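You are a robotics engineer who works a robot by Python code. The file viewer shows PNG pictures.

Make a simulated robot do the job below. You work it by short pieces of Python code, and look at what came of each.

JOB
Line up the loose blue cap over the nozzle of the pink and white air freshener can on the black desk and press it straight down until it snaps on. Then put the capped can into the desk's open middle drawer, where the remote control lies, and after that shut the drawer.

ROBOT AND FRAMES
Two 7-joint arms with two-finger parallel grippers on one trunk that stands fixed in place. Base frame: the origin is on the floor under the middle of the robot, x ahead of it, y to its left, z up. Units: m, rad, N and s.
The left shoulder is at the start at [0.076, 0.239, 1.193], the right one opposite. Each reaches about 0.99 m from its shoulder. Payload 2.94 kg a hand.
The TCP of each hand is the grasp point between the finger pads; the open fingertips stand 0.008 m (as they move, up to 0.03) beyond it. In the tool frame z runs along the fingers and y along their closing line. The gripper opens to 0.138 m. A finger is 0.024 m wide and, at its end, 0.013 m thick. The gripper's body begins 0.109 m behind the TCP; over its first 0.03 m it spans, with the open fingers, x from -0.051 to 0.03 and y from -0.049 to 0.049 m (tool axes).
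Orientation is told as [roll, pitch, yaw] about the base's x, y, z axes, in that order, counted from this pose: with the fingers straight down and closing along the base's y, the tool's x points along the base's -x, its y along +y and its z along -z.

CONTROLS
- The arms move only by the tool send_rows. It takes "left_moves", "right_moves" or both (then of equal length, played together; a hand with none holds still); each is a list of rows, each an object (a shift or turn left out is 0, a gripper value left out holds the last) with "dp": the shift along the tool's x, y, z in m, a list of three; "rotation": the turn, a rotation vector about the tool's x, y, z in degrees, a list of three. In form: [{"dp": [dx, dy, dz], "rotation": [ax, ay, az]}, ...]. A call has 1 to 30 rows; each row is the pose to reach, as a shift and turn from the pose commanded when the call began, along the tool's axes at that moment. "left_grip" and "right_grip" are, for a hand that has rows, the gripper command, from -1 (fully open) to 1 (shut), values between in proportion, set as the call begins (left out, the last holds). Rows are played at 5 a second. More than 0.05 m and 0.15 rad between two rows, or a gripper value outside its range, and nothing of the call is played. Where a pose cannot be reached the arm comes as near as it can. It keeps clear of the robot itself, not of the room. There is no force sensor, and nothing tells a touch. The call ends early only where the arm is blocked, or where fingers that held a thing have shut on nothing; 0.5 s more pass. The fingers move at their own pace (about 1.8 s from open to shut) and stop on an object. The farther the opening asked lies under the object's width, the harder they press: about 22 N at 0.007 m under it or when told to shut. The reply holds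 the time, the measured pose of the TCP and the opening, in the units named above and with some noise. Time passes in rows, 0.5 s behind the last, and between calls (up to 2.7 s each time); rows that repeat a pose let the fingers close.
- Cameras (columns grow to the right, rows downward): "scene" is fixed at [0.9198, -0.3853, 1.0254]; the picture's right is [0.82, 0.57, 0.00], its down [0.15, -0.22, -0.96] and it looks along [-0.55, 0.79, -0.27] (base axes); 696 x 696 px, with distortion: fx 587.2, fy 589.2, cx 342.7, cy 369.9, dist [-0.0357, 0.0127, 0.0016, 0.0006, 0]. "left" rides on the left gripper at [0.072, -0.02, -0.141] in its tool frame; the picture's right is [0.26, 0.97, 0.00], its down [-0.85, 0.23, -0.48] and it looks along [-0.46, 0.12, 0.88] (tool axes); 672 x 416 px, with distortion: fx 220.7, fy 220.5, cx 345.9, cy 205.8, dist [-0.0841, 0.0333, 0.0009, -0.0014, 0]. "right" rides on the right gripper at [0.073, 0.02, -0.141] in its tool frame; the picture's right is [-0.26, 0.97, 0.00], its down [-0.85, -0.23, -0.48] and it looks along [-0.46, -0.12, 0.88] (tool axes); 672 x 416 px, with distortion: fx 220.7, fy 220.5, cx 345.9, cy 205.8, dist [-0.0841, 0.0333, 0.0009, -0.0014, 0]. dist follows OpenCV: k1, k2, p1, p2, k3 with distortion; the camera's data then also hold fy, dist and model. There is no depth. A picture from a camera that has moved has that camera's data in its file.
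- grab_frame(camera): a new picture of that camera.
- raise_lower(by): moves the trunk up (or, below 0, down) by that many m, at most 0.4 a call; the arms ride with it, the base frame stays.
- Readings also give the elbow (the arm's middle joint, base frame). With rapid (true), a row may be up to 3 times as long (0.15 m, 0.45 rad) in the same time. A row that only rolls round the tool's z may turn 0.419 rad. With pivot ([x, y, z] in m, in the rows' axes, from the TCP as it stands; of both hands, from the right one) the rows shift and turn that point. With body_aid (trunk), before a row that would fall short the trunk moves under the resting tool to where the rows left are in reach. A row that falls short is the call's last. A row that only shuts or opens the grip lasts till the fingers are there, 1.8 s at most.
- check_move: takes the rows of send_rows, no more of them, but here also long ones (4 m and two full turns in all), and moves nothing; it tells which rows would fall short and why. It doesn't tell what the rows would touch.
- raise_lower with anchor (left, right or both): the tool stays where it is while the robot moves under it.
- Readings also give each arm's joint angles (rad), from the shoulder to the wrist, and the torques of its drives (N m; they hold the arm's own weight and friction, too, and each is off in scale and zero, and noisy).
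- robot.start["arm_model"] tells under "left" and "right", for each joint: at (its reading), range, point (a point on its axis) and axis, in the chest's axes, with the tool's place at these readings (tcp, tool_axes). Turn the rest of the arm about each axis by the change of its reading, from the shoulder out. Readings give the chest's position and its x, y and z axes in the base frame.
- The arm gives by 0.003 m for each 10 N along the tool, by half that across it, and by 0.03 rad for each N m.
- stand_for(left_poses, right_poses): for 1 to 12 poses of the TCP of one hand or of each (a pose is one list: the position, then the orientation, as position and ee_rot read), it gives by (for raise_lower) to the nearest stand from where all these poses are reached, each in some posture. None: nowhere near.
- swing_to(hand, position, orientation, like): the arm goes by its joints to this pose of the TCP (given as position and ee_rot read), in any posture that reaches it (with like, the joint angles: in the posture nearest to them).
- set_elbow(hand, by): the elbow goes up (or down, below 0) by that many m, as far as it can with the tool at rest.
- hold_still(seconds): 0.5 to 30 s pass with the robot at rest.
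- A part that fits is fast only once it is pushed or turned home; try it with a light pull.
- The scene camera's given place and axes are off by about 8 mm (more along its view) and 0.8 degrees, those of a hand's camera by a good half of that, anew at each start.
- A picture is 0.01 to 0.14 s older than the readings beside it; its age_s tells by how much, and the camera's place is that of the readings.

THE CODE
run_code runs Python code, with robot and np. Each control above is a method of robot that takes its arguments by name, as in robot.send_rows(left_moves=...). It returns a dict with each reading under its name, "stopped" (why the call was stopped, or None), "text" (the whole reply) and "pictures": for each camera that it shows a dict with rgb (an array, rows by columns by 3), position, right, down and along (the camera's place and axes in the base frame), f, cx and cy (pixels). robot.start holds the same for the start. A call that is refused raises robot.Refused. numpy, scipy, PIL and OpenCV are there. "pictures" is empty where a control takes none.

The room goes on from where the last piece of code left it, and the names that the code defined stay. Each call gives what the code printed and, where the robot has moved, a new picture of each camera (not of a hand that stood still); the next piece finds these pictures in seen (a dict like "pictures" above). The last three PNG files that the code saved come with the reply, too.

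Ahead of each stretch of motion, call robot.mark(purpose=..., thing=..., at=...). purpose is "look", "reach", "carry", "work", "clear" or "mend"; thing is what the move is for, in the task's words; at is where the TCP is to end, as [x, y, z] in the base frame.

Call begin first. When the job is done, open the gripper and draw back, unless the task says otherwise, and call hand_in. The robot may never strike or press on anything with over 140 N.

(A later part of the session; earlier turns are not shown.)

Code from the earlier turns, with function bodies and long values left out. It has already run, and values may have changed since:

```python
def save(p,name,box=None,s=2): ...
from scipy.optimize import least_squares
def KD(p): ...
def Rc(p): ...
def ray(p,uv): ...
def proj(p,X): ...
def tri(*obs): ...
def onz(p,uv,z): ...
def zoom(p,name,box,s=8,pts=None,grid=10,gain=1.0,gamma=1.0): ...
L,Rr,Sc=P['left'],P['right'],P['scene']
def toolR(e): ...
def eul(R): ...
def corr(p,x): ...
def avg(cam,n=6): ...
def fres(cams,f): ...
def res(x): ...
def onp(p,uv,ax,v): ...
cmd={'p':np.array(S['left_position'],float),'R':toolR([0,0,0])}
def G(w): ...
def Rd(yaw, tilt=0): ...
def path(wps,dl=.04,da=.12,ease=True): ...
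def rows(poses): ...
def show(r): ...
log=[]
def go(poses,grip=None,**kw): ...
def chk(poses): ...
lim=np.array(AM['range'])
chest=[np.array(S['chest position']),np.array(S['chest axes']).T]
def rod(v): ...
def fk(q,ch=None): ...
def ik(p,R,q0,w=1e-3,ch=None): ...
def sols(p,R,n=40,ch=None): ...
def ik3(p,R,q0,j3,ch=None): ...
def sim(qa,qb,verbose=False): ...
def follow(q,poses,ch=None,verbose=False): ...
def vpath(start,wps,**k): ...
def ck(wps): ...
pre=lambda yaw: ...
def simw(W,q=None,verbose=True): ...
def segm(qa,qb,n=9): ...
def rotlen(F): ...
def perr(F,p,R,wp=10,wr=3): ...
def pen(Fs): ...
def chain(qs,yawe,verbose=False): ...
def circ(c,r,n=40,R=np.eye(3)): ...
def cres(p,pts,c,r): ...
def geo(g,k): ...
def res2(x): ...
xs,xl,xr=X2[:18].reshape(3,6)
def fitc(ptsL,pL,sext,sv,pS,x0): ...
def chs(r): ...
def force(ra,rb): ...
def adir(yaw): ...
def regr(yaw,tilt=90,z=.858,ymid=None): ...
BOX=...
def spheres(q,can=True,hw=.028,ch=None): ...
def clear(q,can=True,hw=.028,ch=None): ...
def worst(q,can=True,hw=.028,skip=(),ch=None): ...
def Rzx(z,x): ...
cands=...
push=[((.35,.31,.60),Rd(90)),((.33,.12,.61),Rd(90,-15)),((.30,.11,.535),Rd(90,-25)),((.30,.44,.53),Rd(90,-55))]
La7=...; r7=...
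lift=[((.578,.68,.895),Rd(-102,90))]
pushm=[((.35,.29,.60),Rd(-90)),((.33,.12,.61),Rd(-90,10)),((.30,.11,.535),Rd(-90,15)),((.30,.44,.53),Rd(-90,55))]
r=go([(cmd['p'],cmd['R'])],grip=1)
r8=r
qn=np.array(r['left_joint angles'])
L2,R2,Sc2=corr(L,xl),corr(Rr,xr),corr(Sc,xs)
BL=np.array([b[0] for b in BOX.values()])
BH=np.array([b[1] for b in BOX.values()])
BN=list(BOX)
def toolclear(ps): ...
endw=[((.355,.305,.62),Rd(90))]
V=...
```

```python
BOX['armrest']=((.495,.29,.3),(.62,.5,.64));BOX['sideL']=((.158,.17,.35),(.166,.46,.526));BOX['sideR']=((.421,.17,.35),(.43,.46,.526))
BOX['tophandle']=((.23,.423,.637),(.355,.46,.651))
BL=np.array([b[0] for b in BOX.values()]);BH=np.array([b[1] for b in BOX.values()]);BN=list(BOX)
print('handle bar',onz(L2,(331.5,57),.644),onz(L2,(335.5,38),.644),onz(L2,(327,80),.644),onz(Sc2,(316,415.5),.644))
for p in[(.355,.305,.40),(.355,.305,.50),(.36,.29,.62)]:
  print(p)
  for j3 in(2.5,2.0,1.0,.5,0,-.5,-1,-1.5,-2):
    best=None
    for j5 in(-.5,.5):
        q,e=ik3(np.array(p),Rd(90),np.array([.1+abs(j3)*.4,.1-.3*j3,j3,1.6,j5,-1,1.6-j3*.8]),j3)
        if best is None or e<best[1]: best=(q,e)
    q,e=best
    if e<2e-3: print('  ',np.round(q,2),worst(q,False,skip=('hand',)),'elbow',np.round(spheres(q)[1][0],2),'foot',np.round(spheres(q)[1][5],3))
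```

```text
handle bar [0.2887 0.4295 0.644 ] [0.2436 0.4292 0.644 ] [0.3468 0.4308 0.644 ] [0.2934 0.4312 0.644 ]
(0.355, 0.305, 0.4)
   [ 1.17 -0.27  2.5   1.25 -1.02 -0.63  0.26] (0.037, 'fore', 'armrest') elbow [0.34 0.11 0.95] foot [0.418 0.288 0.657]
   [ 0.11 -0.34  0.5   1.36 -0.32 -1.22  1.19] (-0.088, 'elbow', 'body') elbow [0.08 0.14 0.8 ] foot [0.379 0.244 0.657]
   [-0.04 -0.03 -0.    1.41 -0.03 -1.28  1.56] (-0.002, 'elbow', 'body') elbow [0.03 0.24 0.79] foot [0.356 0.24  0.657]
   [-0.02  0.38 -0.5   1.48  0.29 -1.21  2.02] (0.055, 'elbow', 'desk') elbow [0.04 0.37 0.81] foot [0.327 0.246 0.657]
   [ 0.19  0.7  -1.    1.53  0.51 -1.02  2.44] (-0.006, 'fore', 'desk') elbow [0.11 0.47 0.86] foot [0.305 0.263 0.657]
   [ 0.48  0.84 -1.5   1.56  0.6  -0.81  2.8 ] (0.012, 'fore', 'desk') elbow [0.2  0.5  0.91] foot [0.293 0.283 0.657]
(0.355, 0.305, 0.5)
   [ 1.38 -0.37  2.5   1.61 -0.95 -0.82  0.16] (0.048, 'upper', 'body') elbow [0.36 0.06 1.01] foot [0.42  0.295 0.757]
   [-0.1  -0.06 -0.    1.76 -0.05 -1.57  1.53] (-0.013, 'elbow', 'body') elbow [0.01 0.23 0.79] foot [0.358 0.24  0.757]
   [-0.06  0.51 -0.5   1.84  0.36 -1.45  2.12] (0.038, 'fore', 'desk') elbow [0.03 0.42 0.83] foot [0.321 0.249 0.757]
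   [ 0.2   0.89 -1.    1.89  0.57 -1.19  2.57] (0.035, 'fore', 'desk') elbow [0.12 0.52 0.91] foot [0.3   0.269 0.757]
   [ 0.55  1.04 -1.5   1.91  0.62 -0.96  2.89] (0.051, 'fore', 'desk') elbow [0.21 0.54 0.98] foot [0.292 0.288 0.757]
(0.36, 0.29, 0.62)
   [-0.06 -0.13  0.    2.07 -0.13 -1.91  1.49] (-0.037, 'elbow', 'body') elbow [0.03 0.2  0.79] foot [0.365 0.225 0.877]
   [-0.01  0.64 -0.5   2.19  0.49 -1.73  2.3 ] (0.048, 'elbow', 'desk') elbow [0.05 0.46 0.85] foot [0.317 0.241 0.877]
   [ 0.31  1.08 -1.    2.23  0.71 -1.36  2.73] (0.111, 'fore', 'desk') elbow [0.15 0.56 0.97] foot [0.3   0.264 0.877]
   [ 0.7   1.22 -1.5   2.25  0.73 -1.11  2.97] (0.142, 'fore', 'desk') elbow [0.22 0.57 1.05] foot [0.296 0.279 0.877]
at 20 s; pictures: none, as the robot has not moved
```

```python
plift=np.array([.576,.665,.915]);Rlift=Rd(-100,90)
ql0,e=follow(qn,path([(plift,Rlift)]));print(np.round(ql0,2))
def chain2(qs,verbose=False,mar=.04):
    r=[]
    for a,b in zip(qs[:-1],qs[1:]):
        n=9 if not verbose else 17
        qq=[a+(b-a)*t for t in np.linspace(0,1,n)]; Cs=[clear(q) for q in qq]
        p=np.array([c[2] for c in Cs]);u=np.clip((p-p[0])@(p[-1]-p[0])/((p[-1]-p[0])@(p[-1]-p[0])+1e-9),0,1)
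        d=np.linalg.norm(p-p[0]-u[:,None]*(p[-1]-p[0]),axis=1); rl=rotlen([(c[2],c[3]) for c in Cs])
        r+=[np.diff(p,axis=0).ravel(),.12*rl.ravel(),.01*(b-a),3*np.maximum(0,d-.14),3*np.maximum(0,min(p[0,2],p[-1,2])-.02-p[:,2]),np.concatenate([2*np.maximum(0,mar-c[0].min(1)) for c in Cs])]
        if verbose:
            print('  leg',np.round(a,2),np.round(b,2),'dev',d.max().round(3),'len',np.linalg.norm(np.diff(p,axis=0),axis=1).sum().round(2),'rot',np.linalg.norm(rl,axis=1).sum().round(2),min(worst(q) for q in qq))
            if verbose>1:
              for q,c in list(zip(qq,Cs))[::2]: print('     ',np.round(c[2],2),np.round(c[3][:,2],2),np.round(c[3][:,0],2),np.round(spheres(q)[1][0],2),worst(q))
    return np.concatenate(r)
CH={}
for yawe,j7 in((90,2.3),(-90,-.85)):
  qe,e=ik3(np.array([.365,.28,.64]),Rd(yawe),np.array([0,.64,-.5,2.2,.5,-1.7,j7]),-.5)
  for ii,init in enumerate(([.54,-.27,1.38,2.1,1.35,-1.5,.1],[0,.1,.3,2.1,.5,-.6,.6])):
    s=least_squares(lambda x:chain2([ql0,x,qe]),init,bounds=(lim[:,0]+.1,lim[:,1]-.1),max_nfev=40)
    print(yawe,s.cost); chain2([ql0,s.x,qe],2); CH[yawe,ii]=(s.x,qe)
```

```text
1 0.82] (0.038, 'upper', 'body')
      [0.57 0.57 0.98] [0.87 0.11 0.49] [-0.48 -0.13  0.87] [0.18 0.23 0.81] (0.037, 'elbow', 'body')
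      [0.55 0.51 0.96] [ 0.9  -0.16  0.39] [-0.4  -0.03  0.91] [0.14 0.24 0.8 ] (0.034, 'elbow', 'body')
      [0.5  0.46 0.92] [ 0.87 -0.42  0.24] [-0.25  0.03  0.97] [0.1  0.26 0.79] (0.035, 'elbow', 'body')
      [0.44 0.41 0.88] [ 0.76 -0.65  0.06] [-0.03  0.05  1.  ] [0.06 0.28 0.79] (0.035, 'hand', 'desk')
  leg [ 0.08  0.    1.08  2.06  1.73 -1.7   2.09] [ 0.02  0.63 -0.5   2.23  0.51 -1.79  2.33] dev 0.089 len 0.35 rot 1.84 (0.025, 'elbow', 'desk')
      [0.44 0.41 0.88] [ 0.76 -0.65  0.06] [-0.03  0.05  1.  ] [0.06 0.28 0.79] (0.035, 'hand', 'desk')
      [0.47 0.37 0.85] [ 0.67 -0.73 -0.14] [ 0.1  -0.1   0.99] [0.07 0.3  0.79] (0.04, 'hand', 'desk')
      [0.48 0.34 0.82] [ 0.55 -0.76 -0.35] [ 0.19 -0.29  0.94] [0.07 0.33 0.8 ] (0.039, 'hand', 'desk')
      [0.48 0.31 0.79] [ 0.42 -0.73 -0.54] [ 0.25 -0.47  0.84] [0.07 0.35 0.8 ] (0.041, 'hand', 'desk')
      [0.47 0.29 0.76] [ 0.29 -0.65 -0.7 ] [ 0.27 -0.65  0.71] [0.07 0.37 0.81] (0.035, 'can', 'armrest')
      [0.45 0.27 0.72] [ 0.18 -0.52 -0.84] [ 0.25 -0.8   0.55] [0.07 0.4  0.82] (0.028, 'elbow', 'desk')
      [0.43 0.27 0.69] [ 0.09 -0.35 -0.93] [ 0.19 -0.91  0.37] [0.07 0.42 0.83] (0.025, 'elbow', 'desk')
      [0.4  0.27 0.66] [ 0.03 -0.18 -0.98] [ 0.1  -0.98  0.18] [0.06 0.44 0.84] (0.029, 'elbow', 'desk')
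      [0.36 0.28 0.64] [-0. -0. -1.] [-0. -1. -0.] [0.06 0.46 0.85] (0.034, 'can', 'tophandle')
90 0.031832341253672986
  leg [ 0.94 -0.3   1.33  1.8   1.37  0.36  0.91] [ 0.08  0.    1.08  2.06  1.73 -1.7   2.09] dev 0.09 len 0.41 rot 2.38 (0.02, 'can', 'box')
      [0.58 0.66 0.91] [0.17 0.98 0.  ] [-0. -0.  1.] [0.32 0.12 0.91] (0.045, 'upper', 'body')
      [0.58 0.68 0.94] [0.33 0.93 0.19] [-0.14 -0.15  0.98] [0.3  0.15 0.89] (0.024, 'can', 'box')
      [0.59 0.68 0.97] [0.49 0.8  0.35] [-0.28 -0.24  0.93] [0.27 0.17 0.86] (0.022, 'can', 'box')
      [0.59 0.66 0.99] [0.64 0.61 0.46] [-0.4  -0.25  0.88] [0.25 0.19 0.84] (0.04, 'upper', 'body')
      [0.58 0.62 0.99] [0.77 0.38 0.51] [-0.47 -0.21  0.86] [0.21 0.21 0.82] (0.038, 'upper', 'body')
      [0.57 0.57 0.98] [0.87 0.11 0.49] [-0.48 -0.13  0.87] [0.18 0.23 0.81] (0.037, 'elbow', 'body')
      [0.55 0.51 0.96] [ 0.9  -0.16  0.39] [-0.4  -0.03  0.91] [0.14 0.24 0.8 ] (0.034, 'elbow', 'body')
      [0.5  0.46 0.92] [ 0.87 -0.42  0.24] [-0.25  0.04  0.97] [0.1  0.26 0.79] (0.035, 'elbow', 'body')
      [0.44 0.41 0.88] [ 0.76 -0.65  0.06] [-0.03  0.05  1.  ] [0.06 0.28 0.79] (0.035, 'hand', 'desk')
  leg [ 0.08  0.    1.08  2.06  1.73 -1.7   2.09] [ 0.02  0.63 -0.5   2.23  0.51 -1.79  2.33] dev 0.089 len 0.35 rot 1.84 (0.025, 'elbow', 'desk')
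      [0.44 0.41 0.88] [ 0.76 -0.65  0.06] [-0.03  0.05  1.  ] [0.06 0.28 0.79] (0.035, 'hand', 'desk')
      [0.47 0.37 0.85] [ 0.67 -0.73 -0.14] [ 0.1  -0.1   0.99] [0.07 0.3  0.79] (0.04, 'hand', 'desk')
      [0.48 0.34 0.82] [ 0.55 -0.76 -0.35] [ 0.19 -0.29  0.94] [0.07 0.33 0.8 ] (0.039, 'hand', 'desk')
      [0.48 0.31 0.79] [ 0.42 -0.73 -0.54] [ 0.25 -0.47  0.84] [0.07 0.35 0.8 ] (0.041, 'hand', 'desk')
      [0.47 0.29 0.76] [ 0.29 -0.65 -0.7 ] [ 0.27 -0.65  0.71] [0.07 0.37 0.81] (0.035, 'can', 'armrest')
      [0.45 0.27 0.72] [ 0.18 -0.52 -0.84] [ 0.25 -0.8   0.55] [0.07 0.4  0.82] (0.028, 'elbow', 'desk')
      [0.43 0.27 0.69] [ 0.09 -0.35 -0.93] [ 0.19 -0.91  0.37] [0.07 0.42 0.83] (0.025, 'elbow', 'desk')
      [0.4  0.27 0.66] [ 0.03 -0.18 -0.98] [ 0.1  -0.98  0.18] [0.06 0.44 0.84] (0.029, 'elbow', 'desk')
      [0.36 0.28 0.64] [-0. -0. -1.] [-0. -1. -0.] [0.06 0.46 0.85] (0.034, 'can', 'tophandle')
-90 0.038665321687176485
  leg [ 0.94 -0.3   1.33  1.8   1.37  0.36  0.91] [ 0.3  -0.07  1.17  1.99  1.6  -1.81 -0.19] dev 0.11 len 0.42 rot 2.66 (0.018, 'can', 'box')
      [0.58 0.66 0.91] [0.17 0.98 0.  ] [-0. -0.  1.] [0.32 0.12 0.91] (0.045, 'upper', 'body')
      [0.59 0.67 0.95] [0.34 0.92 0.19] [ 0.12 -0.24  0.96] [0.3  0.14 0.89] (0.025, 'can', 'box')
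      [0.61 0.66 0.97] [0.51 0.79 0.34] [ 0.19 -0.49  0.85] [0.29 0.16 0.87] (0.018, 'can', 'box')
      [0.62 0.63 0.99] [0.66 0.6  0.46] [ 0.2  -0.73  0.66] [0.27 0.17 0.86] (0.03, 'can', 'box')
      [0.62 0.59 1.  ] [0.78 0.36 0.51] [ 0.15 -0.9   0.4 ] [0.25 0.19 0.84] (0.04, 'upper', 'body')
      [0.61 0.54 0.99] [0.86 0.09 0.5 ] [ 0.04 -0.99  0.11] [0.22 0.2  0.83] (0.039, 'upper', 'body')
      [0.59 0.49 0.96] [ 0.89 -0.18  0.42] [-0.12 -0.98 -0.17] [0.2  0.22 0.81] (0.038, 'upper', 'body')
      [0.55 0.44 0.93] [ 0.85 -0.44  0.29] [-0.3  -0.85 -0.42] [0.17 0.23 0.8 ] (0.036, 'elbow', 'body')
      [0.49 0.39 0.88] [ 0.74 -0.66  0.12] [-0.47 -0.64 -0.61] [0.14 0.25 0.8 ] (0.034, 'elbow', 'body')
  leg [ 0.3  -0.07  1.17  1.99  1.6  -1.81 -0.19] [ 0.02  0.63 -0.5   2.23  0.51 -1.79 -0.81] dev 0.085 len 0.36 rot 2.31 (0.015, 'elbow', 'desk')
      [0.49 0.39 0.88] [ 0.74 -0.66  0.12] [-0.47 -0.64 -0.61] [0.14 0.25 0.8 ] (0.034, 'elbow', 'body')
      [0.51 0.36 0.87] [ 0.66 -0.74 -0.1 ] [-0.56 -0.41 -0.72] [0.14 0.28 0.8 ] (0.057, 'upper', 'body')
      [0.52 0.34 0.85] [ 0.57 -0.76 -0.32] [-0.62 -0.14 -0.77] [0.13 0.3  0.8 ] (0.064, 'fore', 'desk')
      [0.52 0.31 0.82] [ 0.45 -0.72 -0.52] [-0.64  0.14 -0.75] [0.12 0.33 0.8 ] (0.055, 'elbow', 'desk')
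      [0.51 0.29 0.78] [ 0.34 -0.63 -0.7 ] [-0.62  0.42 -0.67] [0.11 0.36 0.81] (0.034, 'elbow', 'desk')
      [0.49 0.28 0.74] [ 0.23 -0.49 -0.84] [-0.53  0.66 -0.53] [0.1  0.38 0.81] (0.019, 'elbow', 'desk')
      [0.45 0.28 0.71] [ 0.13 -0.33 -0.93] [-0.4   0.85 -0.36] [0.09 0.41 0.82] (0.015, 'elbow', 'desk')
      [0.41 0.28 0.67] [ 0.05 -0.16 -0.99] [-0.22  0.96 -0.17] [0.07 0.43 0.84] (0.022, 'elbow', 'desk')
      [0.36 0.28 0.64] [ 0. -0. -1.] [0. 1. 0.] [0.06 0.46 0.85] (0.018, 'can', 'tophandle')
-90 0.038665321687756396
  leg [ 0.94 -0.3   1.33  1.8   1.37  0.36  0.91] [ 0.3  -0.07  1.17  1.99  1.6  -1.81 -0.19] dev 0.11 len 0.42 rot 2.66 (0.018, 'can', 'box')
      [0.58 0.66 0.91] [0.17 0.98 0.  ] [-0. -0.  1.] [0.32 0.12 0.91] (0.045, 'upper', 'body')
      [0.59 0.67 0.95] [0.34 0.92 0.19] [ 0.12 -0.24  0.96] [0.3  0.14 0.89] (0.025, 'can', 'box')
      [0.61 0.66 0.97] [0.51 0.79 0.34] [ 0.19 -0.49  0.85] [0.29 0.16 0.87] (0.018, 'can', 'box')
      [0.62 0.63 0.99] [0.66 0.6  0.46] [ 0.2  -0.73  0.66] [0.27 0.17 0.86] (0.03, 'can', 'box')
      [0.62 0.59 1.  ] [0.78 0.36 0.51] [ 0.15 -0.9   0.4 ] [0.25 0.19 0.84] (0.04, 'upper', 'body')
      [0.61 0.54 0.99] [0.86 0.09 0.5 ] [ 0.04 -0.99  0.11] [0.22 0.2  0.83] (0.039, 'upper', 'body')
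      [0.59 0.49 0.96] [ 0.89 -0.18  0.42] [-0.12 -0.98 -0.17] [0.2  0.22 0.81] (0.038, 'upper', 'body')
      [0.55 0.44 0.93] [ 0.85 -0.44  0.29] [-0.3  -0.85 -0.42] [0.17 0.23 0.8 ] (0.036, 'elbow', 'body')
      [0.49 0.39 0.88] [ 0.74 -0.66  0.12] [-0.47 -0.64 -0.61] [0.14 0.25 0.8 ] (0.034, 'elbow', 'body')
  leg [ 0.3  -0.07  1.17  1.99  1.6  -1.81 -0.19] [ 0.02  0.63 -0.5   2.23  0.51 -1.79 -0.81] dev 0.085 len 0.36 rot 2.31 (0.015, 'elbow', 'desk')
      [0.49 0.39 0.88] [ 0.74 -0.66  0.12] [-0.47 -0.64 -0.61] [0.14 0.25 0.8 ] (0.034, 'elbow', 'body')
      [0.51 0.36 0.87] [ 0.66 -0.74 -0.1 ] [-0.56 -0.41 -0.72] [0.14 0.28 0.8 ] (0.057, 'upper', 'body')
      [0.52 0.34 0.85] [ 0.57 -0.76 -0.32] [-0.62 -0.14 -0.77] [0.13 0.3  0.8 ] (0.064, 'fore', 'desk')
      [0.52 0.31 0.82] [ 0.45 -0.72 -0.52] [-0.64  0.14 -0.75] [0.12 0.33 0.8 ] (0.055, 'elbow', 'desk')
      [0.51 0.29 0.78] [ 0.34 -0.63 -0.7 ] [-0.62  0.42 -0.67] [0.11 0.36 0.81] (0.034, 'elbow', 'desk')
      [0.49 0.28 0.74] [ 0.23 -0.49 -0.84] [-0.53  0.66 -0.53] [0.1  0.38 0.81] (0.019, 'elbow', 'desk')
      [0.45 0.28 0.71] [ 0.13 -0.33 -0.93] [-0.4   0.85 -0.36] [0.09 0.41 0.82] (0.015, 'elbow', 'desk')
      [0.41 0.28 0.67] [ 0.05 -0.16 -0.99] [-0.22  0.96 -0.17] [0.07 0.43 0.84] (0.022, 'elbow', 'desk')
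      [0.36 0.28 0.64] [ 0. -0. -1.] [0. 1. 0.] [0.06 0.46 0.85] (0.018, 'can', 'tophandle')
at 20 s; pictures: none, as the robot has not moved
```

```python
ch2=[chest[0]+[0,0,.07],chest[1]]
for p in[(.355,.305,.398)]:
  for j3 in(2.3,1.6,1.0,.5,0,-.5,-1,-1.5):
    q,e=ik3(np.array(p),Rd(90),np.array([.1+abs(j3)*.4,.1-.3*j3,j3,1.2,-.3*j3,-1,1.6-j3*.8]),j3,ch=ch2)
    print('  ',np.round(q,2),round(e,4),worst(q,False,skip=('hand',),ch=ch2),'elbow',np.round(spheres(q,ch=ch2)[1][0],2))
print(r8['trunk travel left (down, up)'])
```

```text
[ 0.93 -0.25  2.3   0.9  -1.12 -0.54  0.55] 0.0 (0.046, 'fore', 'armrest') elbow [0.3  0.14 0.96]
   [ 0.65 -0.38  1.6   0.95 -0.78 -0.77  0.8 ] 0.0 (-0.003, 'elbow', 'body') elbow [0.22 0.12 0.92]
   [ 0.37 -0.36  1.    0.99 -0.53 -0.91  1.04] 0.0 (-0.047, 'elbow', 'body') elbow [0.16 0.13 0.89]
   [ 0.17 -0.24  0.5   1.03 -0.29 -1.    1.28] 0.0 (-0.046, 'elbow', 'body') elbow [0.11 0.17 0.87]
   [ 0.06 -0.01  0.    1.08 -0.01 -1.04  1.59] 0.0 (0.011, 'elbow', 'body') elbow [0.07 0.25 0.86]
   [ 0.07  0.29 -0.5   1.15  0.28 -1.    1.96] 0.0 (0.063, 'wrist', 'tophandle') elbow [0.07 0.34 0.87]
   [ 0.21  0.54 -1.    1.2   0.51 -0.86  2.33] 0.0 (0.039, 'fore', 'desk') elbow [0.12 0.41 0.9 ]
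   [ 0.45  0.67 -1.5   1.23  0.63 -0.67  2.7 ] 0.0 (0.042, 'fore', 'desk') elbow [0.2  0.44 0.94]
[-0.336, 0.399]
at 20 s; pictures: none, as the robot has not moved
```

```python
robot.mark(purpose='carry',thing='capped can',at=[.355,.305,.40])
r=robot.raise_lower(by=.07); log.append(r); r9=r
cmd['p']=cmd['p']+[0,0,.07]; show(r); print(r['chest axes'])
chest[:]=chs(r); qn=np.array(r['left_joint angles']); print(fk(qn)[0])
BOX['rhand']=((.42,-.02,1.19),(.57,.17,1.52))
BL=np.array([b[0] for b in BOX.values()]);BH=np.array([b[1] for b in BOX.values()]);BN=list(BOX)
endw=[((.36,.285,.62),Rd(90))]
V['a']=[None]+cands['a'][:3]
V['h']=[None,((.57,.57,.97),Rzx((.87,.2,.35),(-.35,-.1,.9))),((.48,.40,.88),Rzx((.8,-.55,0),(0,0,1))),((.45,.29,.76),Rzx((.29,-.6,-.7),(.27,-.65,.71)))]
V['i']=[None,((.57,.57,.95),Rd(-160,100)),((.48,.38,.86),Rd(-205,70)),((.41,.28,.72),Rd(-245,25))]
for k,c in V.items():
    c=c[1:];ps=path(c+endw,dl=.045,da=.145)
    print(k,len(ps),toolclear(ps[1:]),ck(c+endw+[((.35,.31,.40),Rd(90))]+push)[:120])
```

```text
stopped None t 21.1
  left_position [0.5809, 0.6929, 0.9291]
  left_ee_rot [2.04, 1.567, 0.31]
  left_gripper_width 0.0562
  left_joint angles [0.714, -0.143, 1.068, 1.548, 1.316, 0.586, 1.182]
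  left_joint torques [25.71, 6.39, -5.88, 8.63, -0.67, -1.38, -0.24]
  left_elbow [0.2814, 0.1901, 0.943]
  chest position [0.0205, 0.0009, 1.235]
  cmd [0.5807 0.6933 0.93  ] err [ 0.0002 -0.0004 -0.0009] rot err [ 0.0012 -0.0036 -0.0021]
[[0.9985, 0.0, -0.0547], [0.0, 1.0, -0.0005], [0.0547, 0.0005, 0.9985]]
[0.5814 0.6931 0.9295]
a0 30 (0.017, 5, 'wristball', 'desk') every row is in reach
a1 26 (0.022, 4, 'wristball', 'desk') left hand would fall short: row 4, 5, 6, 7, 8, 9 (row 4: joint 3, 5 at its end (1 is at the shoulder); short by 0.151 m 
a2 26 (0.022, 24, 'can', 'front') left hand would fall short: row 3, 4, 5, 6, 7, 8, 9 (row 3: joint 3, 5 at its end (1 is at the shoulder); short by 0.044
a3 26 (0.022, 24, 'can', 'front') left hand would fall short: row 3, 4, 5, 6, 7, 8, 9 (row 3: joint 5 at its end (1 is at the shoulder); short by 0.131 m 
a 30 (-0.011, 5, 'wristball', 'desk') every row is in reach
h 29 (0.004, 7, 'wristball', 'desk') every row is in reach
i 27 (0.022, 25, 'can', 'front') left hand would fall short: row 4, 5, 6, 7, 8, 9 (row 4: joint 3, 5 at its end (1 is at the shoulder); short by 0.102 m
at 21 s; pictures: scene, right, left
```

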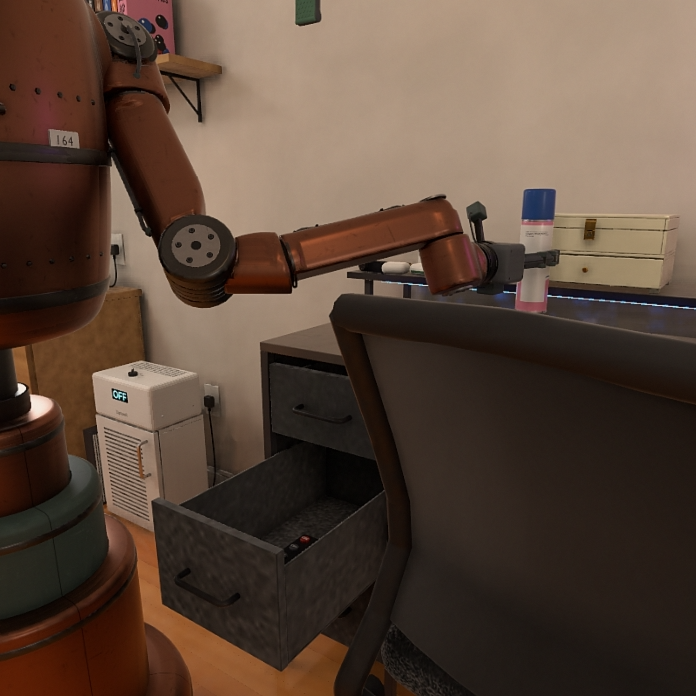

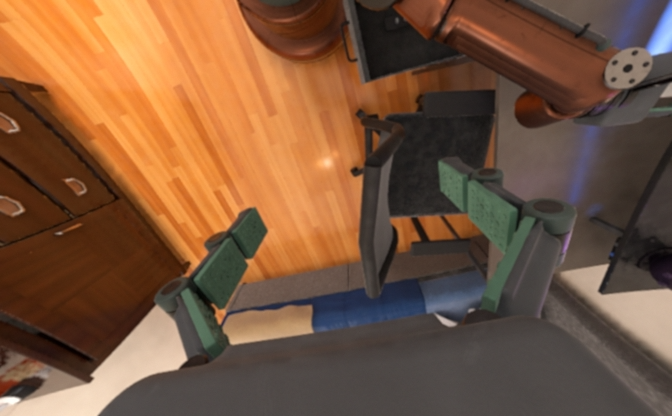

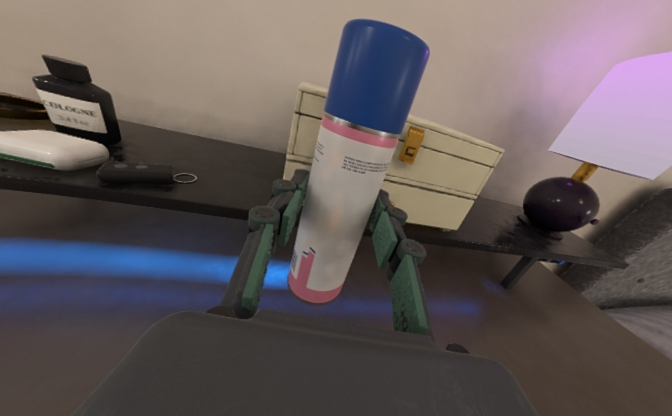

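```python
endw=[((.362,.288,.625),Rd(90))]
H={
'h1':[((.575,.57,.99),Rzx((.88,.2,.28),(-.3,-.05,.9))),((.50,.41,.91),Rzx((.82,-.52,-.03),(0,0,1))),((.44,.29,.77),Rzx((.32,-.52,-.75),(.25,-.7,.65)))],
'h2':[((.57,.57,.975),Rzx((.88,.25,.22),(-.2,-.15,.9))),((.50,.41,.90),Rzx((.87,-.45,-.08),(0,-.25,1))),((.43,.29,.76),Rzx((.35,-.42,-.8),(.15,-.85,.5)))],
'h3':[((.57,.57,.965),Rzx((.88,.3,.17),(-.05,-.35,.9))),((.51,.41,.90),Rzx((.9,-.38,-.08),(-.1,-.55,.8))),((.43,.29,.76),Rzx((.37,-.36,-.82),(0,-.9,.4)))]}
for k,c in H.items():
    ps=path(c+endw,dl=.045,da=.14)
    sub=ps[::-1][::2][::-1]
    print(k,len(ps),toolclear(ps[1:18]),toolclear(ps[18:]),ck(ps)[:100],'|',ck(sub+[((.35,.31,.40),Rd(90))]+push)[:120])
    q=qn.copy()
    for i,a in enumerate(ps):
        q,e=follow(q,[a])
        if i%4==0 or i==len(ps)-1: print('    ',np.round(a[0],2),np.round(q,2),round(e,3),worst(q))
```

```text
h1 29 (0.031, 0, 'can', 'box') (0.027, 9, 'can', 'tophandle') every row is in reach | every row is in reach
     [0.58 0.69 0.94] [ 0.7  -0.18  1.1   1.63  1.41  0.48  1.09] 0.0 (0.026, 'can', 'shelf')
     [0.58 0.64 0.98] [0.12 0.1  0.65 1.89 2.51 0.35 0.68] 0.0 (0.065, 'hand', 'box')
     [0.58 0.58 0.99] [-0.15  0.45  0.45  1.84  2.78 -0.05  0.91] 0.0 (0.1, 'fore', 'desk')
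     [0.54 0.48 0.95] [-0.35  0.85  0.24  1.89  2.86 -0.28  1.16] 0.0 (0.086, 'can', 'desk')
     [0.49 0.38 0.89] [-0.33  1.2  -0.05  1.94  2.79 -0.38  1.3 ] 0.0 (0.054, 'can', 'desk')
     [0.46 0.3  0.81] [ 0.78  1.57 -1.44  2.12  2.65 -0.02  1.5 ] 0.001 (0.063, 'can', 'chair')
     [0.41 0.29 0.72] [ 1.64  0.99 -2.55  2.05  2.86  0.23  1.52] 0.0 (0.055, 'can', 'tophandle')
     [0.36 0.29 0.62] [ 1.43  0.74 -2.57  1.79  2.86  0.16  1.38] 0.09 (0.034, 'can', 'sideR')
h2 28 (0.032, 0, 'can', 'box') (0.027, 8, 'can', 'tophandle') every row is in reach | every row is in reach
     [0.58 0.69 0.94] [ 0.7  -0.18  1.1   1.63  1.4   0.48  1.09] 0.0 (0.026, 'can', 'shelf')
     [0.58 0.64 0.97] [0.11 0.09 0.64 1.89 2.47 0.35 0.63] 0.0 (0.064, 'upper', 'body')
     [0.57 0.57 0.97] [-0.18  0.47  0.42  1.88  2.76  0.01  0.82] 0.0 (0.101, 'wrist', 'desk')
     [0.53 0.46 0.93] [-0.38  0.88  0.19  1.94  2.86 -0.19  0.98] 0.0 (0.066, 'can', 'desk')
     [0.48 0.37 0.87] [-0.31  1.3  -0.15  2.03  2.82 -0.17  1.07] 0.0 (0.039, 'can', 'desk')
     [0.45 0.3  0.8 ] [ 1.14  1.52 -1.86  2.17  2.86  0.19  1.16] 0.0 (0.066, 'can', 'chair')
     [0.4  0.29 0.7 ] [ 1.59  0.92 -2.57  2.03  2.86  0.32  1.41] 0.027 (0.044, 'can', 'tophandle')
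     [0.36 0.29 0.62] [ 1.43  0.74 -2.57  1.79  2.86  0.16  1.38] 0.09 (0.034, 'can', 'sideR')
h3 27 (0.03, 0, 'can', 'box') (0.027, 7, 'can', 'tophandle') every row is in reach | every row is in reach
     [0.58 0.69 0.94] [ 0.69 -0.17  1.09  1.62  1.38  0.49  1.1 ] 0.0 (0.025, 'can', 'shelf')
     [0.58 0.64 0.96] [0.12 0.07 0.63 1.88 2.38 0.34 0.56] 0.0 (0.059, 'upper', 'body')
     [0.57 0.57 0.96] [-0.2   0.51  0.37  1.92  2.7   0.13  0.66] 0.0 (0.104, 'can', 'desk')
     [0.53 0.45 0.92] [-0.37  0.86  0.16  1.98  2.76 -0.1   0.72] 0.0 (0.067, 'can', 'desk')
     [0.49 0.36 0.87] [-0.25  1.36 -0.25  2.11  2.82  0.03  0.77] 0.0 (0.033, 'can', 'desk')
     [0.45 0.3  0.79] [ 1.43  1.4  -2.2   2.21  2.86  0.38  1.04] 0.0 (0.064, 'can', 'desk')
     [0.39 0.29 0.68] [ 1.53  0.87 -2.57  1.98  2.86  0.32  1.32] 0.055 (0.037, 'can', 'tophandle')
     [0.36 0.29 0.62] [ 1.43  0.74 -2.57  1.79  2.86  0.16  1.38] 0.09 (0.034, 'can', 'sideR')
at 21 s; pictures: scene
```

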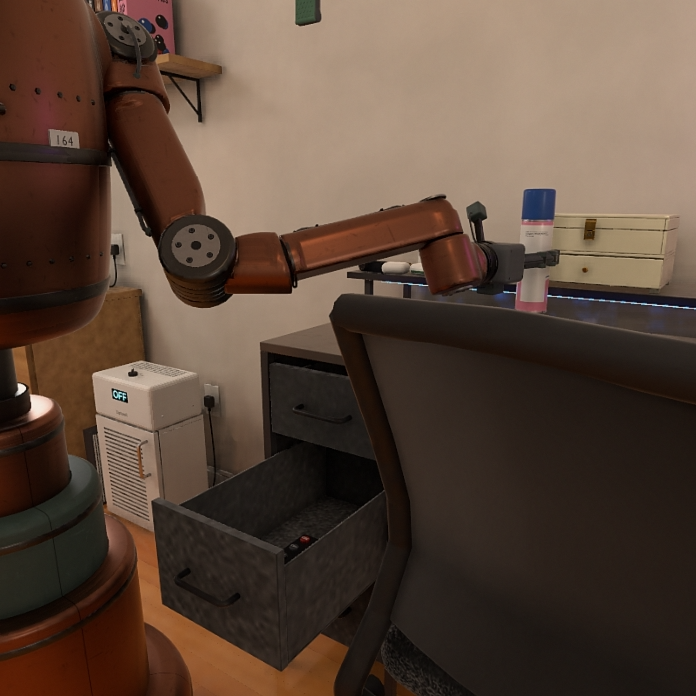

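```python
c=[H['h2'][0],((.50,.405,.91),H['h2'][1][1]),H['h2'][2]]
ps=path(c+endw,dl=.045,da=.14); t=ck(ps); t2=ck(ps[::-1][::2][::-1]+[((.35,.31,.40),Rd(90))]+push); print(len(ps),t,t2,toolclear(ps[3:]))
if t.startswith('every') and t2.startswith('every'):
    robot.mark(purpose='carry',thing='capped can',at=list(endw[0][0]))
    r=go(ps); r10=r
    La10=avg('left',6); Sa10=avg('scene',3)
    zoom(La10,'a.png',(100,0,600,340),3,grid=20,gamma=.55)
```

```text
28 every row is in reach every row is in reach (0.027, 23, 'can', 'tophandle')
stopped None t 28.7
  left_position [0.3625, 0.2872, 0.623]
  left_ee_rot [-0.001, 0.0, 1.569]
  left_gripper_width 0.0562
  left_joint angles [0.113, 0.805, -0.806, 1.997, 0.572, -1.417, 2.47]
  left_joint torques [13.09, 6.58, 8.47, 6.27, -1.37, -0.25, -0.21]
  left_elbow [0.0888, 0.5027, 0.9603]
  chest position [0.0199, 0.0011, 1.235]
  cmd [0.362 0.288 0.625] err [ 0.0005 -0.0008 -0.002 ] rot err [-0.     -0.001  -0.0018]
at 29 s; pictures: scene, left, a.png
```

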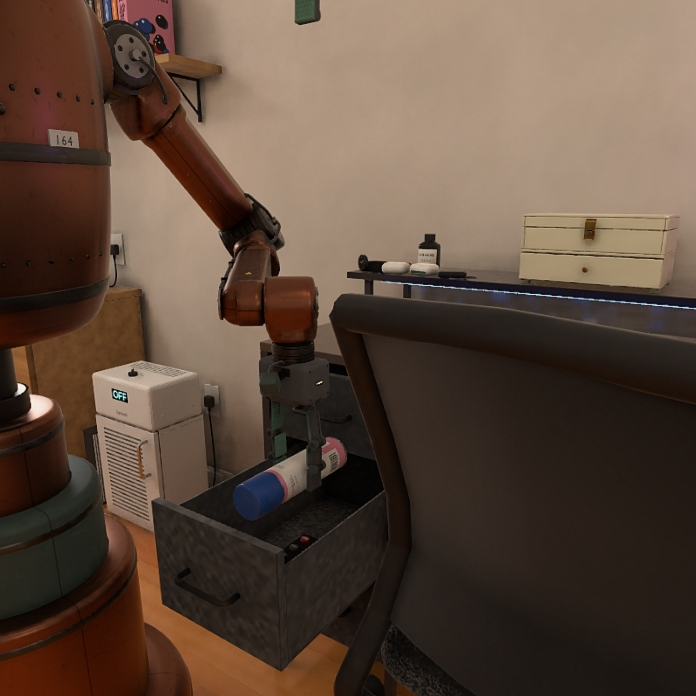

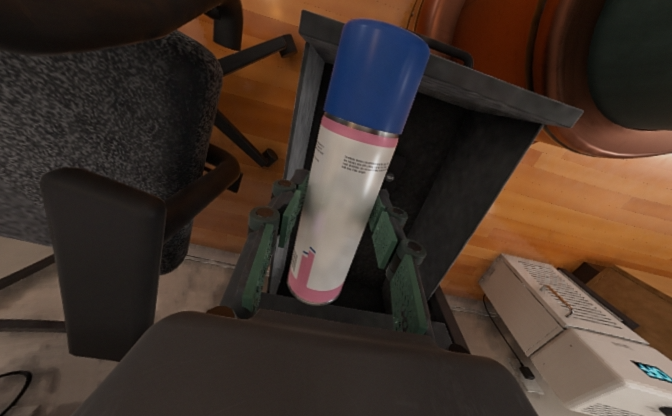

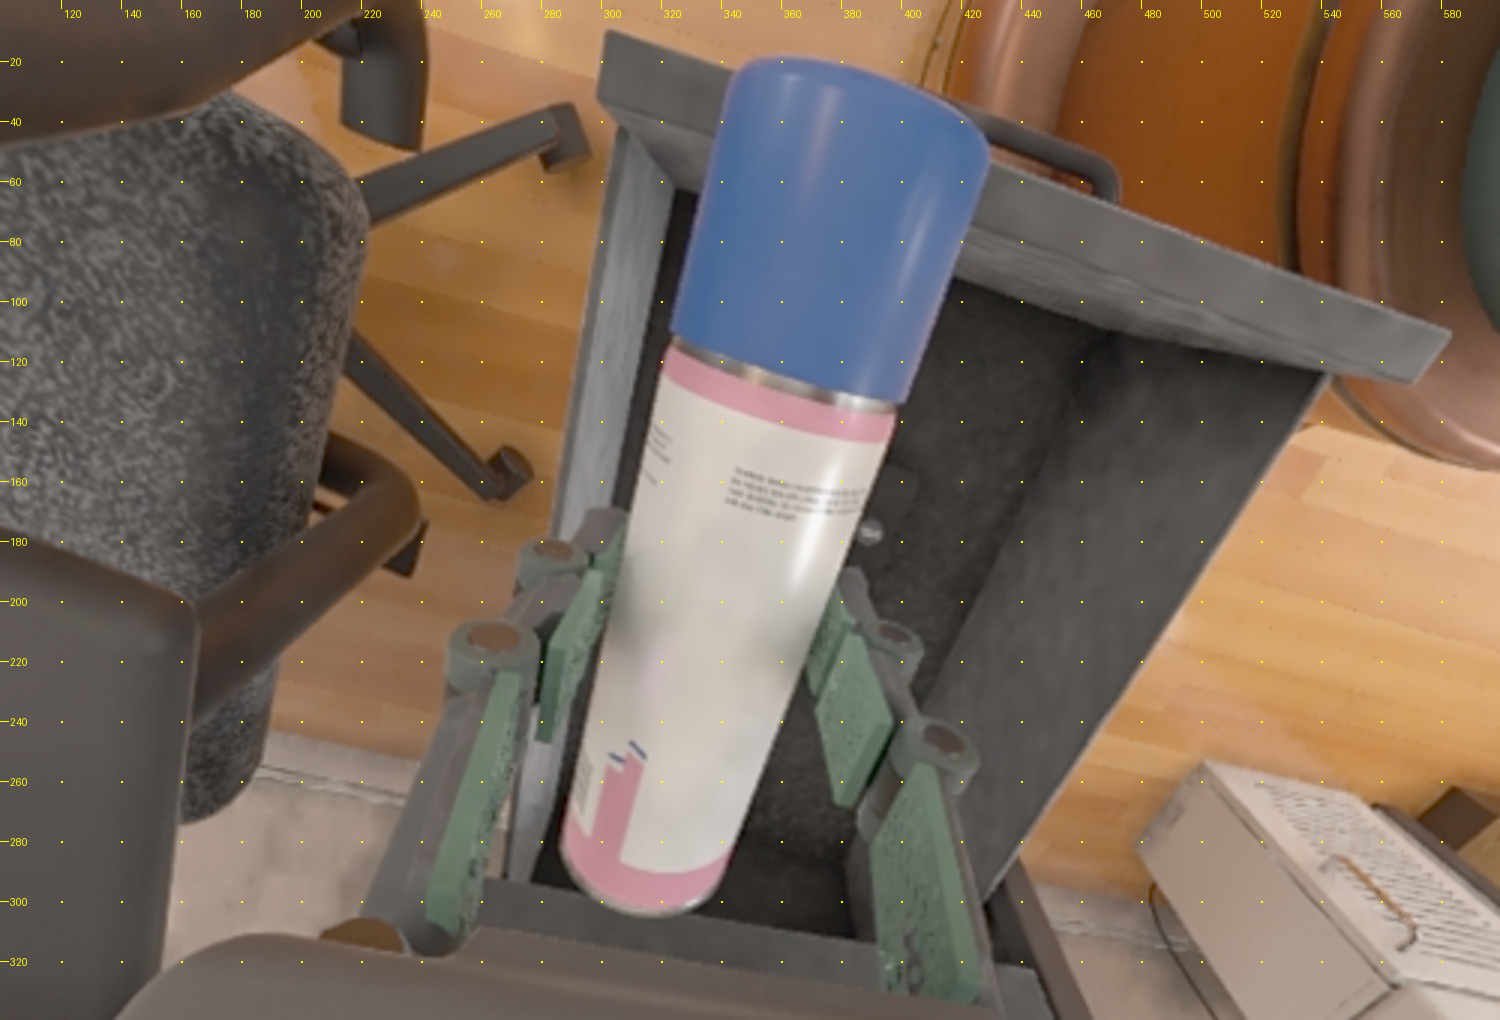

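```python
Lc=corr(La10,xl)
print('front TR',tri((Lc,(302.3,9.5)),(Sc2,(277,553.7)),(L2,(242,84.5))))
print('front TL',tri((Lc,(583.5,110.5)),(Sc2,(151.5,500))))
print('inner top',onz(Lc,(298.7,32),.553),onz(Lc,(571,127),.553))
print('floor FR',tri((Lc,(324.3,62.3)),(L2,(266,84))),'FL',tri((Lc,(468,109)),(L2,(274.5,6.5))))
print('BL',tri((Lc,(381,282)),(Sc2,(326.5,496))))
print('g3',tri((Lc,(390,177)),(L2,(310.3,49.2)),(R2,(400.8,13.1))))
for z in(.35,.36,.37): print(z,onz(Lc,(324.3,62.3),z),onz(Lc,(468,109),z),onz(Lc,(303,168),z),onz(Sc2,(290,517),z))
print('wall tops',onz(Lc,(309.5,44),.525),onz(Lc,(286,170),.525),onz(Lc,(540,124),.525))
q=np.array(r10['left_joint angles']);chest[:]=chs(r10)
dn=path([((.353,.312,.59),Rd(90)),((.350,.315,.402),Rd(90))],dl=.035)
for a in dn:
    q,e=follow(q,[a]);print(np.round(a[0],3),np.round(q,2),worst(q),worst(q,skip=('can','hand')))
```

```text
front TR (array([0.4269, 0.1609, 0.5503]), [0.0024, 0.0005, 0.0023])
front TL (array([0.1515, 0.163 , 0.5486]), [0.0014, 0.0014])
inner top [0.4246 0.1781 0.553 ] [0.154  0.1786 0.553 ]
floor FR (array([0.4185, 0.1821, 0.3837]), [0.0007, 0.0007]) FL (array([0.1691, 0.1804, 0.3756]), [0.0003, 0.0003])
BL (array([0.1648, 0.632 , 0.353 ]), [0.0031, 0.0031])
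g3 (array([0.2612, 0.327 , 0.391 ]), [0.002, 0.0009, 0.0022])
0.35 [0.4214 0.1799 0.35  ] [0.1559 0.1788 0.35  ] [0.4216 0.3697 0.35  ] [0.1524 0.516  0.35  ]
0.36 [0.4203 0.1806 0.36  ] [0.1612 0.1796 0.36  ] [0.4205 0.3659 0.36  ] [0.1637 0.5026 0.36  ]
0.37 [0.4193 0.1813 0.37  ] [0.1664 0.1803 0.37  ] [0.4194 0.3621 0.37  ] [0.175  0.4893 0.37  ]
wall tops [0.4193 0.1808 0.525 ] [0.4217 0.3105 0.525 ] [0.1613 0.1816 0.525 ]
[0.358 0.299 0.613] [ 0.1   0.81 -0.81  1.97  0.57 -1.38  2.45] (0.024, 'can', 'front') (0.106, 'fore', 'desk')
[0.353 0.312 0.584] [ 0.08  0.8  -0.82  1.89  0.56 -1.31  2.42] (0.015, 'can', 'front') (0.095, 'fore', 'desk')
[0.352 0.313 0.551] [ 0.09  0.76 -0.84  1.79  0.53 -1.24  2.39] (0.012, 'can', 'front') (0.079, 'fore', 'desk')
[0.351 0.314 0.518] [ 0.09  0.72 -0.87  1.68  0.52 -1.16  2.37] (0.013, 'can', 'front') (0.064, 'fore', 'desk')
[0.35  0.315 0.485] [ 0.11  0.67 -0.89  1.55  0.51 -1.09  2.34] (0.011, 'hand', 'sideR') (0.051, 'fore', 'desk')
[0.35  0.315 0.452] [ 0.13  0.62 -0.91  1.42  0.5  -1.01  2.32] (0.011, 'hand', 'sideR') (0.042, 'fore', 'desk')
[0.35  0.315 0.419] [ 0.16  0.55 -0.93  1.27  0.51 -0.92  2.28] (0.011, 'hand', 'sideR') (0.039, 'fore', 'desk')
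[0.35  0.315 0.402] [ 0.17  0.52 -0.94  1.18  0.52 -0.88  2.26] (0.007, 'hand', 'sideR') (0.04, 'fore', 'desk')
at 29 s; pictures: none, as the robot has not moved
```

```python
dn=path([((.351,.315,.595),Rd(90)),((.348,.318,.412),Rd(90))],dl=.035)+[(np.array([.348,.318,.402]),Rd(90))]
robot.mark(purpose='carry',thing='capped can',at=[.348,.318,.402])
t=ck(dn);print(t)
if t.startswith('every'):
    r=go(dn); r11=r
    La11=avg('left',6); Sa11=avg('scene',3)
    zoom(La11,'a.png',(150,0,550,340),3.5,grid=20,gamma=.5)
```

```text
every row is in reach
stopped None t 30.9
  left_position [0.348, 0.3182, 0.4037]
  left_ee_rot [-0.001, 0.002, 1.569]
  left_gripper_width 0.0562
  left_joint angles [0.164, 0.531, -0.939, 1.192, 0.518, -0.876, 2.257]
  left_joint torques [12.85, 4.2, 5.66, 2.74, -1.0, 0.13, -0.18]
  left_elbow [0.1047, 0.4163, 0.9044]
  chest position [0.0197, 0.0006, 1.2357]
  cmd [0.348 0.318 0.402] err [0.     0.0002 0.0017] rot err [-0.002  -0.001  -0.0018]
at 31 s; pictures: scene, left, a.png
```

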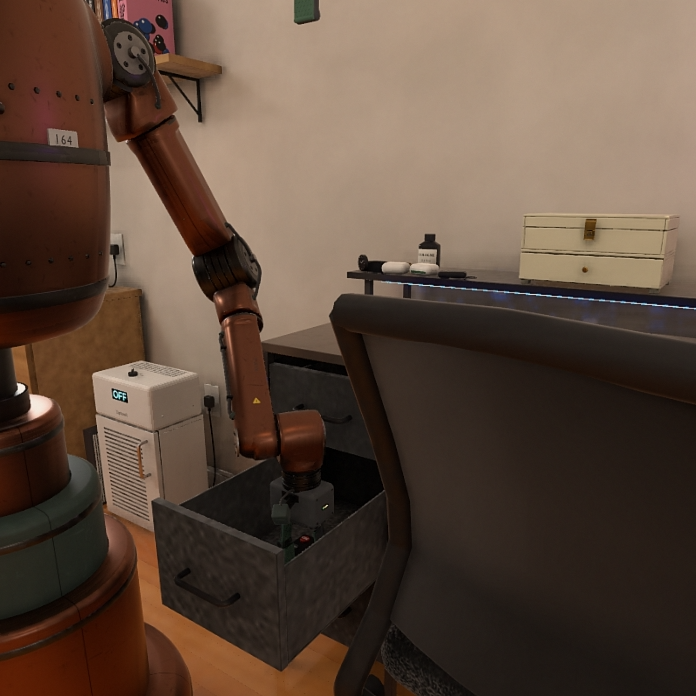

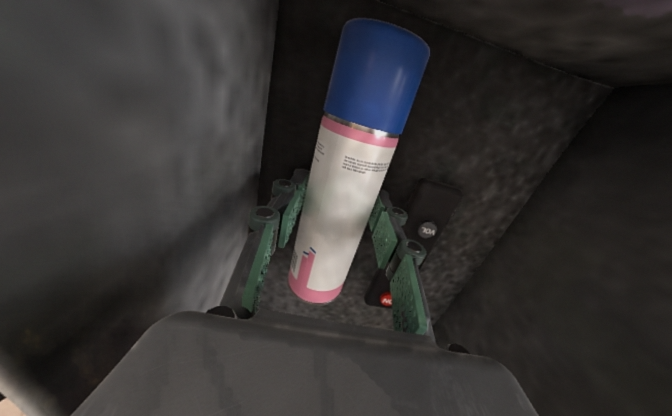

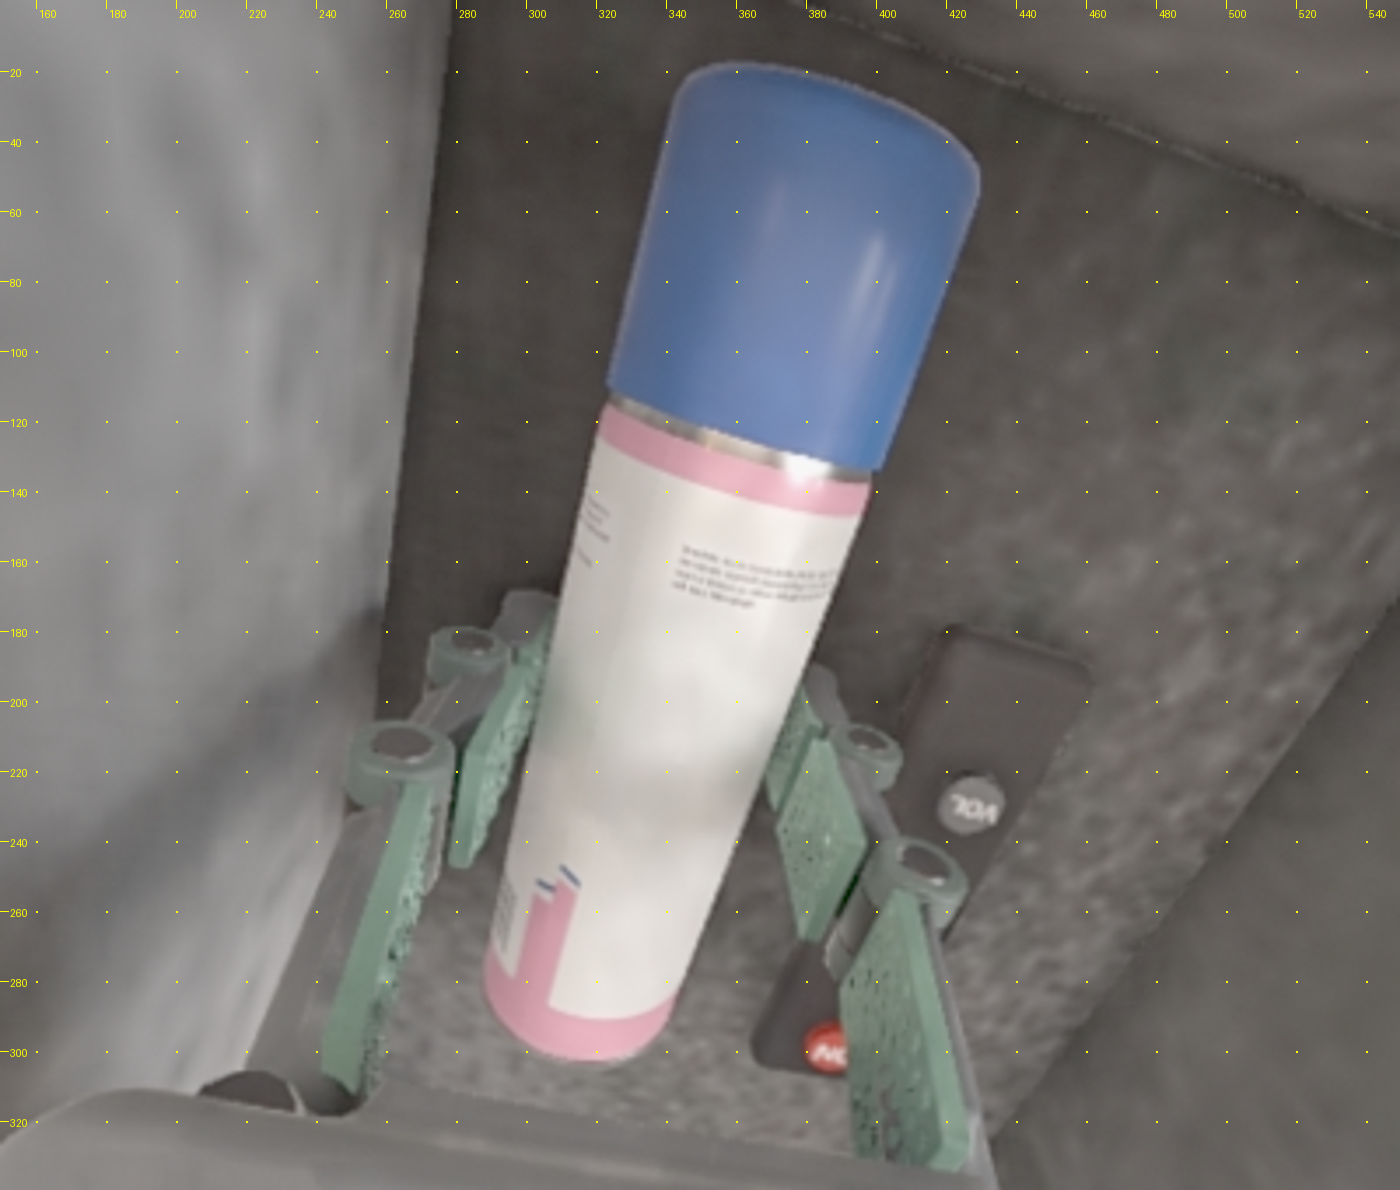

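```python
L11=corr(La11,xl)
print('floor FL',tri((L11,(614,88)),(Lc,(468,109)),(L2,(274.5,6.5))))
print('g3',tri((L11,(427,229.5)),(Lc,(390,177))),'red',tri((L11,(388.5,299)),(Sc2,(304.7,538.3))))
print('floor by walls',onp(L11,(480,39),1,.180),onp(L11,(500,234),0,.162),onp(L11,(267,100),0,.421))
print('open handle bar',onz(Lc,(445,47.5),.448),onz(R2,(344,37),.448))
a=onp(Sc2,(151.5,500),1,.161);print(a,'top drawer face',onp(Sc2,(272,432),0,a[0]),onp(Sc2,(269,364),0,a[0]))
print('top drawer lower edge',onz(Lc,(370,311.5),.568),onz(R2,(474.5,25),.568))
def tip2tcp(t,R): return np.array(t)-.03*R[:,2]
for t0,t1 in((30,55),(40,55),(50,55)):
    Ra,Rb=Rd(90,-t0),Rd(90,-t1)
    W=[((.348,.31,.58),Rd(90)),((.32,.17,.615),Rd(90,-t0*.55)),(tip2tcp((.30,.115,.55),Rd(90,-t0*.9)),Rd(90,-t0*.9)),(tip2tcp((.295,.14,.505),Ra),Ra),(tip2tcp((.295,.45,.50),Rb),Rb)]
    print(t0,ck(W)); q=np.array(r11['left_joint angles'])
    for a in path(W)[::3]:
        q,e=follow(q,[a]);print('   ',np.round(a[0],3),np.round(q,2),round(e,3),worst(q,False,.002))
```

```text
floor FL (array([0.1668, 0.181 , 0.3683]), [0.0039, 0.0014, 0.0031])
g3 (array([0.2573, 0.3325, 0.3813]), [0.0009, 0.0009]) red (array([0.251 , 0.4453, 0.3692]), [0.0019, 0.0019])
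floor by walls [0.2749 0.18   0.3542] [0.162  0.3294 0.3594] [0.421  0.2643 0.3592]
open handle bar [0.2705 0.1297 0.448 ] [0.2872 0.1293 0.448 ]
[0.1557 0.161  0.5497] top drawer face [0.1557 0.463  0.5698] [0.1557 0.4613 0.7136]
top drawer lower edge [0.2671 0.475  0.568 ] [0.3693 0.4623 0.568 ]
30 every row is in reach
    [0.348 0.318 0.421] [ 0.15  0.56 -0.93  1.28  0.51 -0.93  2.28] 0.0 (0.015, 'hand', 'sideR')
    [0.348 0.315 0.537] [ 0.08  0.75 -0.85  1.75  0.52 -1.2   2.39] 0.0 (0.036, 'hand', 'tophandle')
    [0.337 0.248 0.606] [ 0.13  0.65 -0.93  1.96  0.35 -1.59  2.58] 0.0 (0.068, 'hand', 'front')
    [0.312 0.137 0.607] [ 0.22  0.34 -1.14  1.79  0.16 -1.88  2.76] 0.0 (0.016, 'fore', 'body')
    [0.295 0.136 0.529] [ 0.26  0.2  -1.27  1.4   0.1  -1.8   2.85] 0.0 (-0.011, 'fore', 'body')
    [0.295 0.252 0.52 ] [ 0.25  0.32 -1.3   1.34  0.07 -1.82  2.84] 0.0 (0.008, 'hand', 'front')
    [0.295 0.368 0.517] [ 0.24  0.46 -1.31  1.3   0.05 -1.77  2.82] 0.0 (0.01, 'hand', 'front')
40 every row is in reach
    [0.348 0.318 0.422] [ 0.15  0.57 -0.93  1.28  0.51 -0.93  2.28] 0.0 (0.015, 'hand', 'sideR')
    [0.348 0.315 0.54 ] [ 0.08  0.75 -0.85  1.76  0.52 -1.21  2.39] 0.0 (0.037, 'hand', 'tophandle')
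    [0.337 0.249 0.606] [ 0.14  0.63 -0.96  1.94  0.31 -1.63  2.6 ] 0.0 (0.069, 'hand', 'front')
    [0.312 0.135 0.606] [ 0.26  0.28 -1.19  1.7   0.12 -1.96  2.79] 0.0 (0.007, 'fore', 'body')
    [0.295 0.129 0.527] [ 0.31  0.08 -1.33  1.19  0.1  -1.87  2.89] 0.0 (-0.017, 'fore', 'body')
    [0.295 0.248 0.519] [ 0.28  0.26 -1.33  1.24  0.07 -1.86  2.86] 0.0 (0.0, 'hand', 'front')
    [0.295 0.366 0.517] [ 0.25  0.45 -1.33  1.28  0.05 -1.79  2.83] 0.0 (0.008, 'hand', 'front')
50 every row is in reach
    [0.348 0.318 0.421] [ 0.15  0.56 -0.93  1.28  0.51 -0.93  2.28] 0.0 (0.015, 'hand', 'sideR')
    [0.348 0.315 0.538] [ 0.08  0.75 -0.85  1.75  0.52 -1.2   2.39] 0.0 (0.036, 'hand', 'tophandle')
    [0.339 0.261 0.603] [ 0.14  0.65 -0.95  1.93  0.31 -1.62  2.59] 0.0 (0.08, 'hand', 'sideR')
    [0.316 0.151 0.612] [ 0.27  0.28 -1.19  1.69  0.12 -2.01  2.79] 0.0 (0.013, 'fore', 'body')
    [0.296 0.103 0.54 ] [ 0.36 -0.05 -1.37  1.01  0.12 -1.94  2.92] 0.0 (-0.028, 'fore', 'body')
    [0.295 0.212 0.519] [ 0.32  0.14 -1.38  1.08  0.09 -1.9   2.9 ] 0.0 (-0.014, 'hand', 'front')
    [0.295 0.328 0.517] [ 0.28  0.37 -1.36  1.23  0.07 -1.83  2.86] 0.0 (-0.03, 'hand', 'front')
    [0.295 0.425 0.517] [ 0.25  0.54 -1.34  1.27  0.07 -1.73  2.83] 0.0 (0.0, 'hand', 'desk')
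at 31 s; pictures: scene
```

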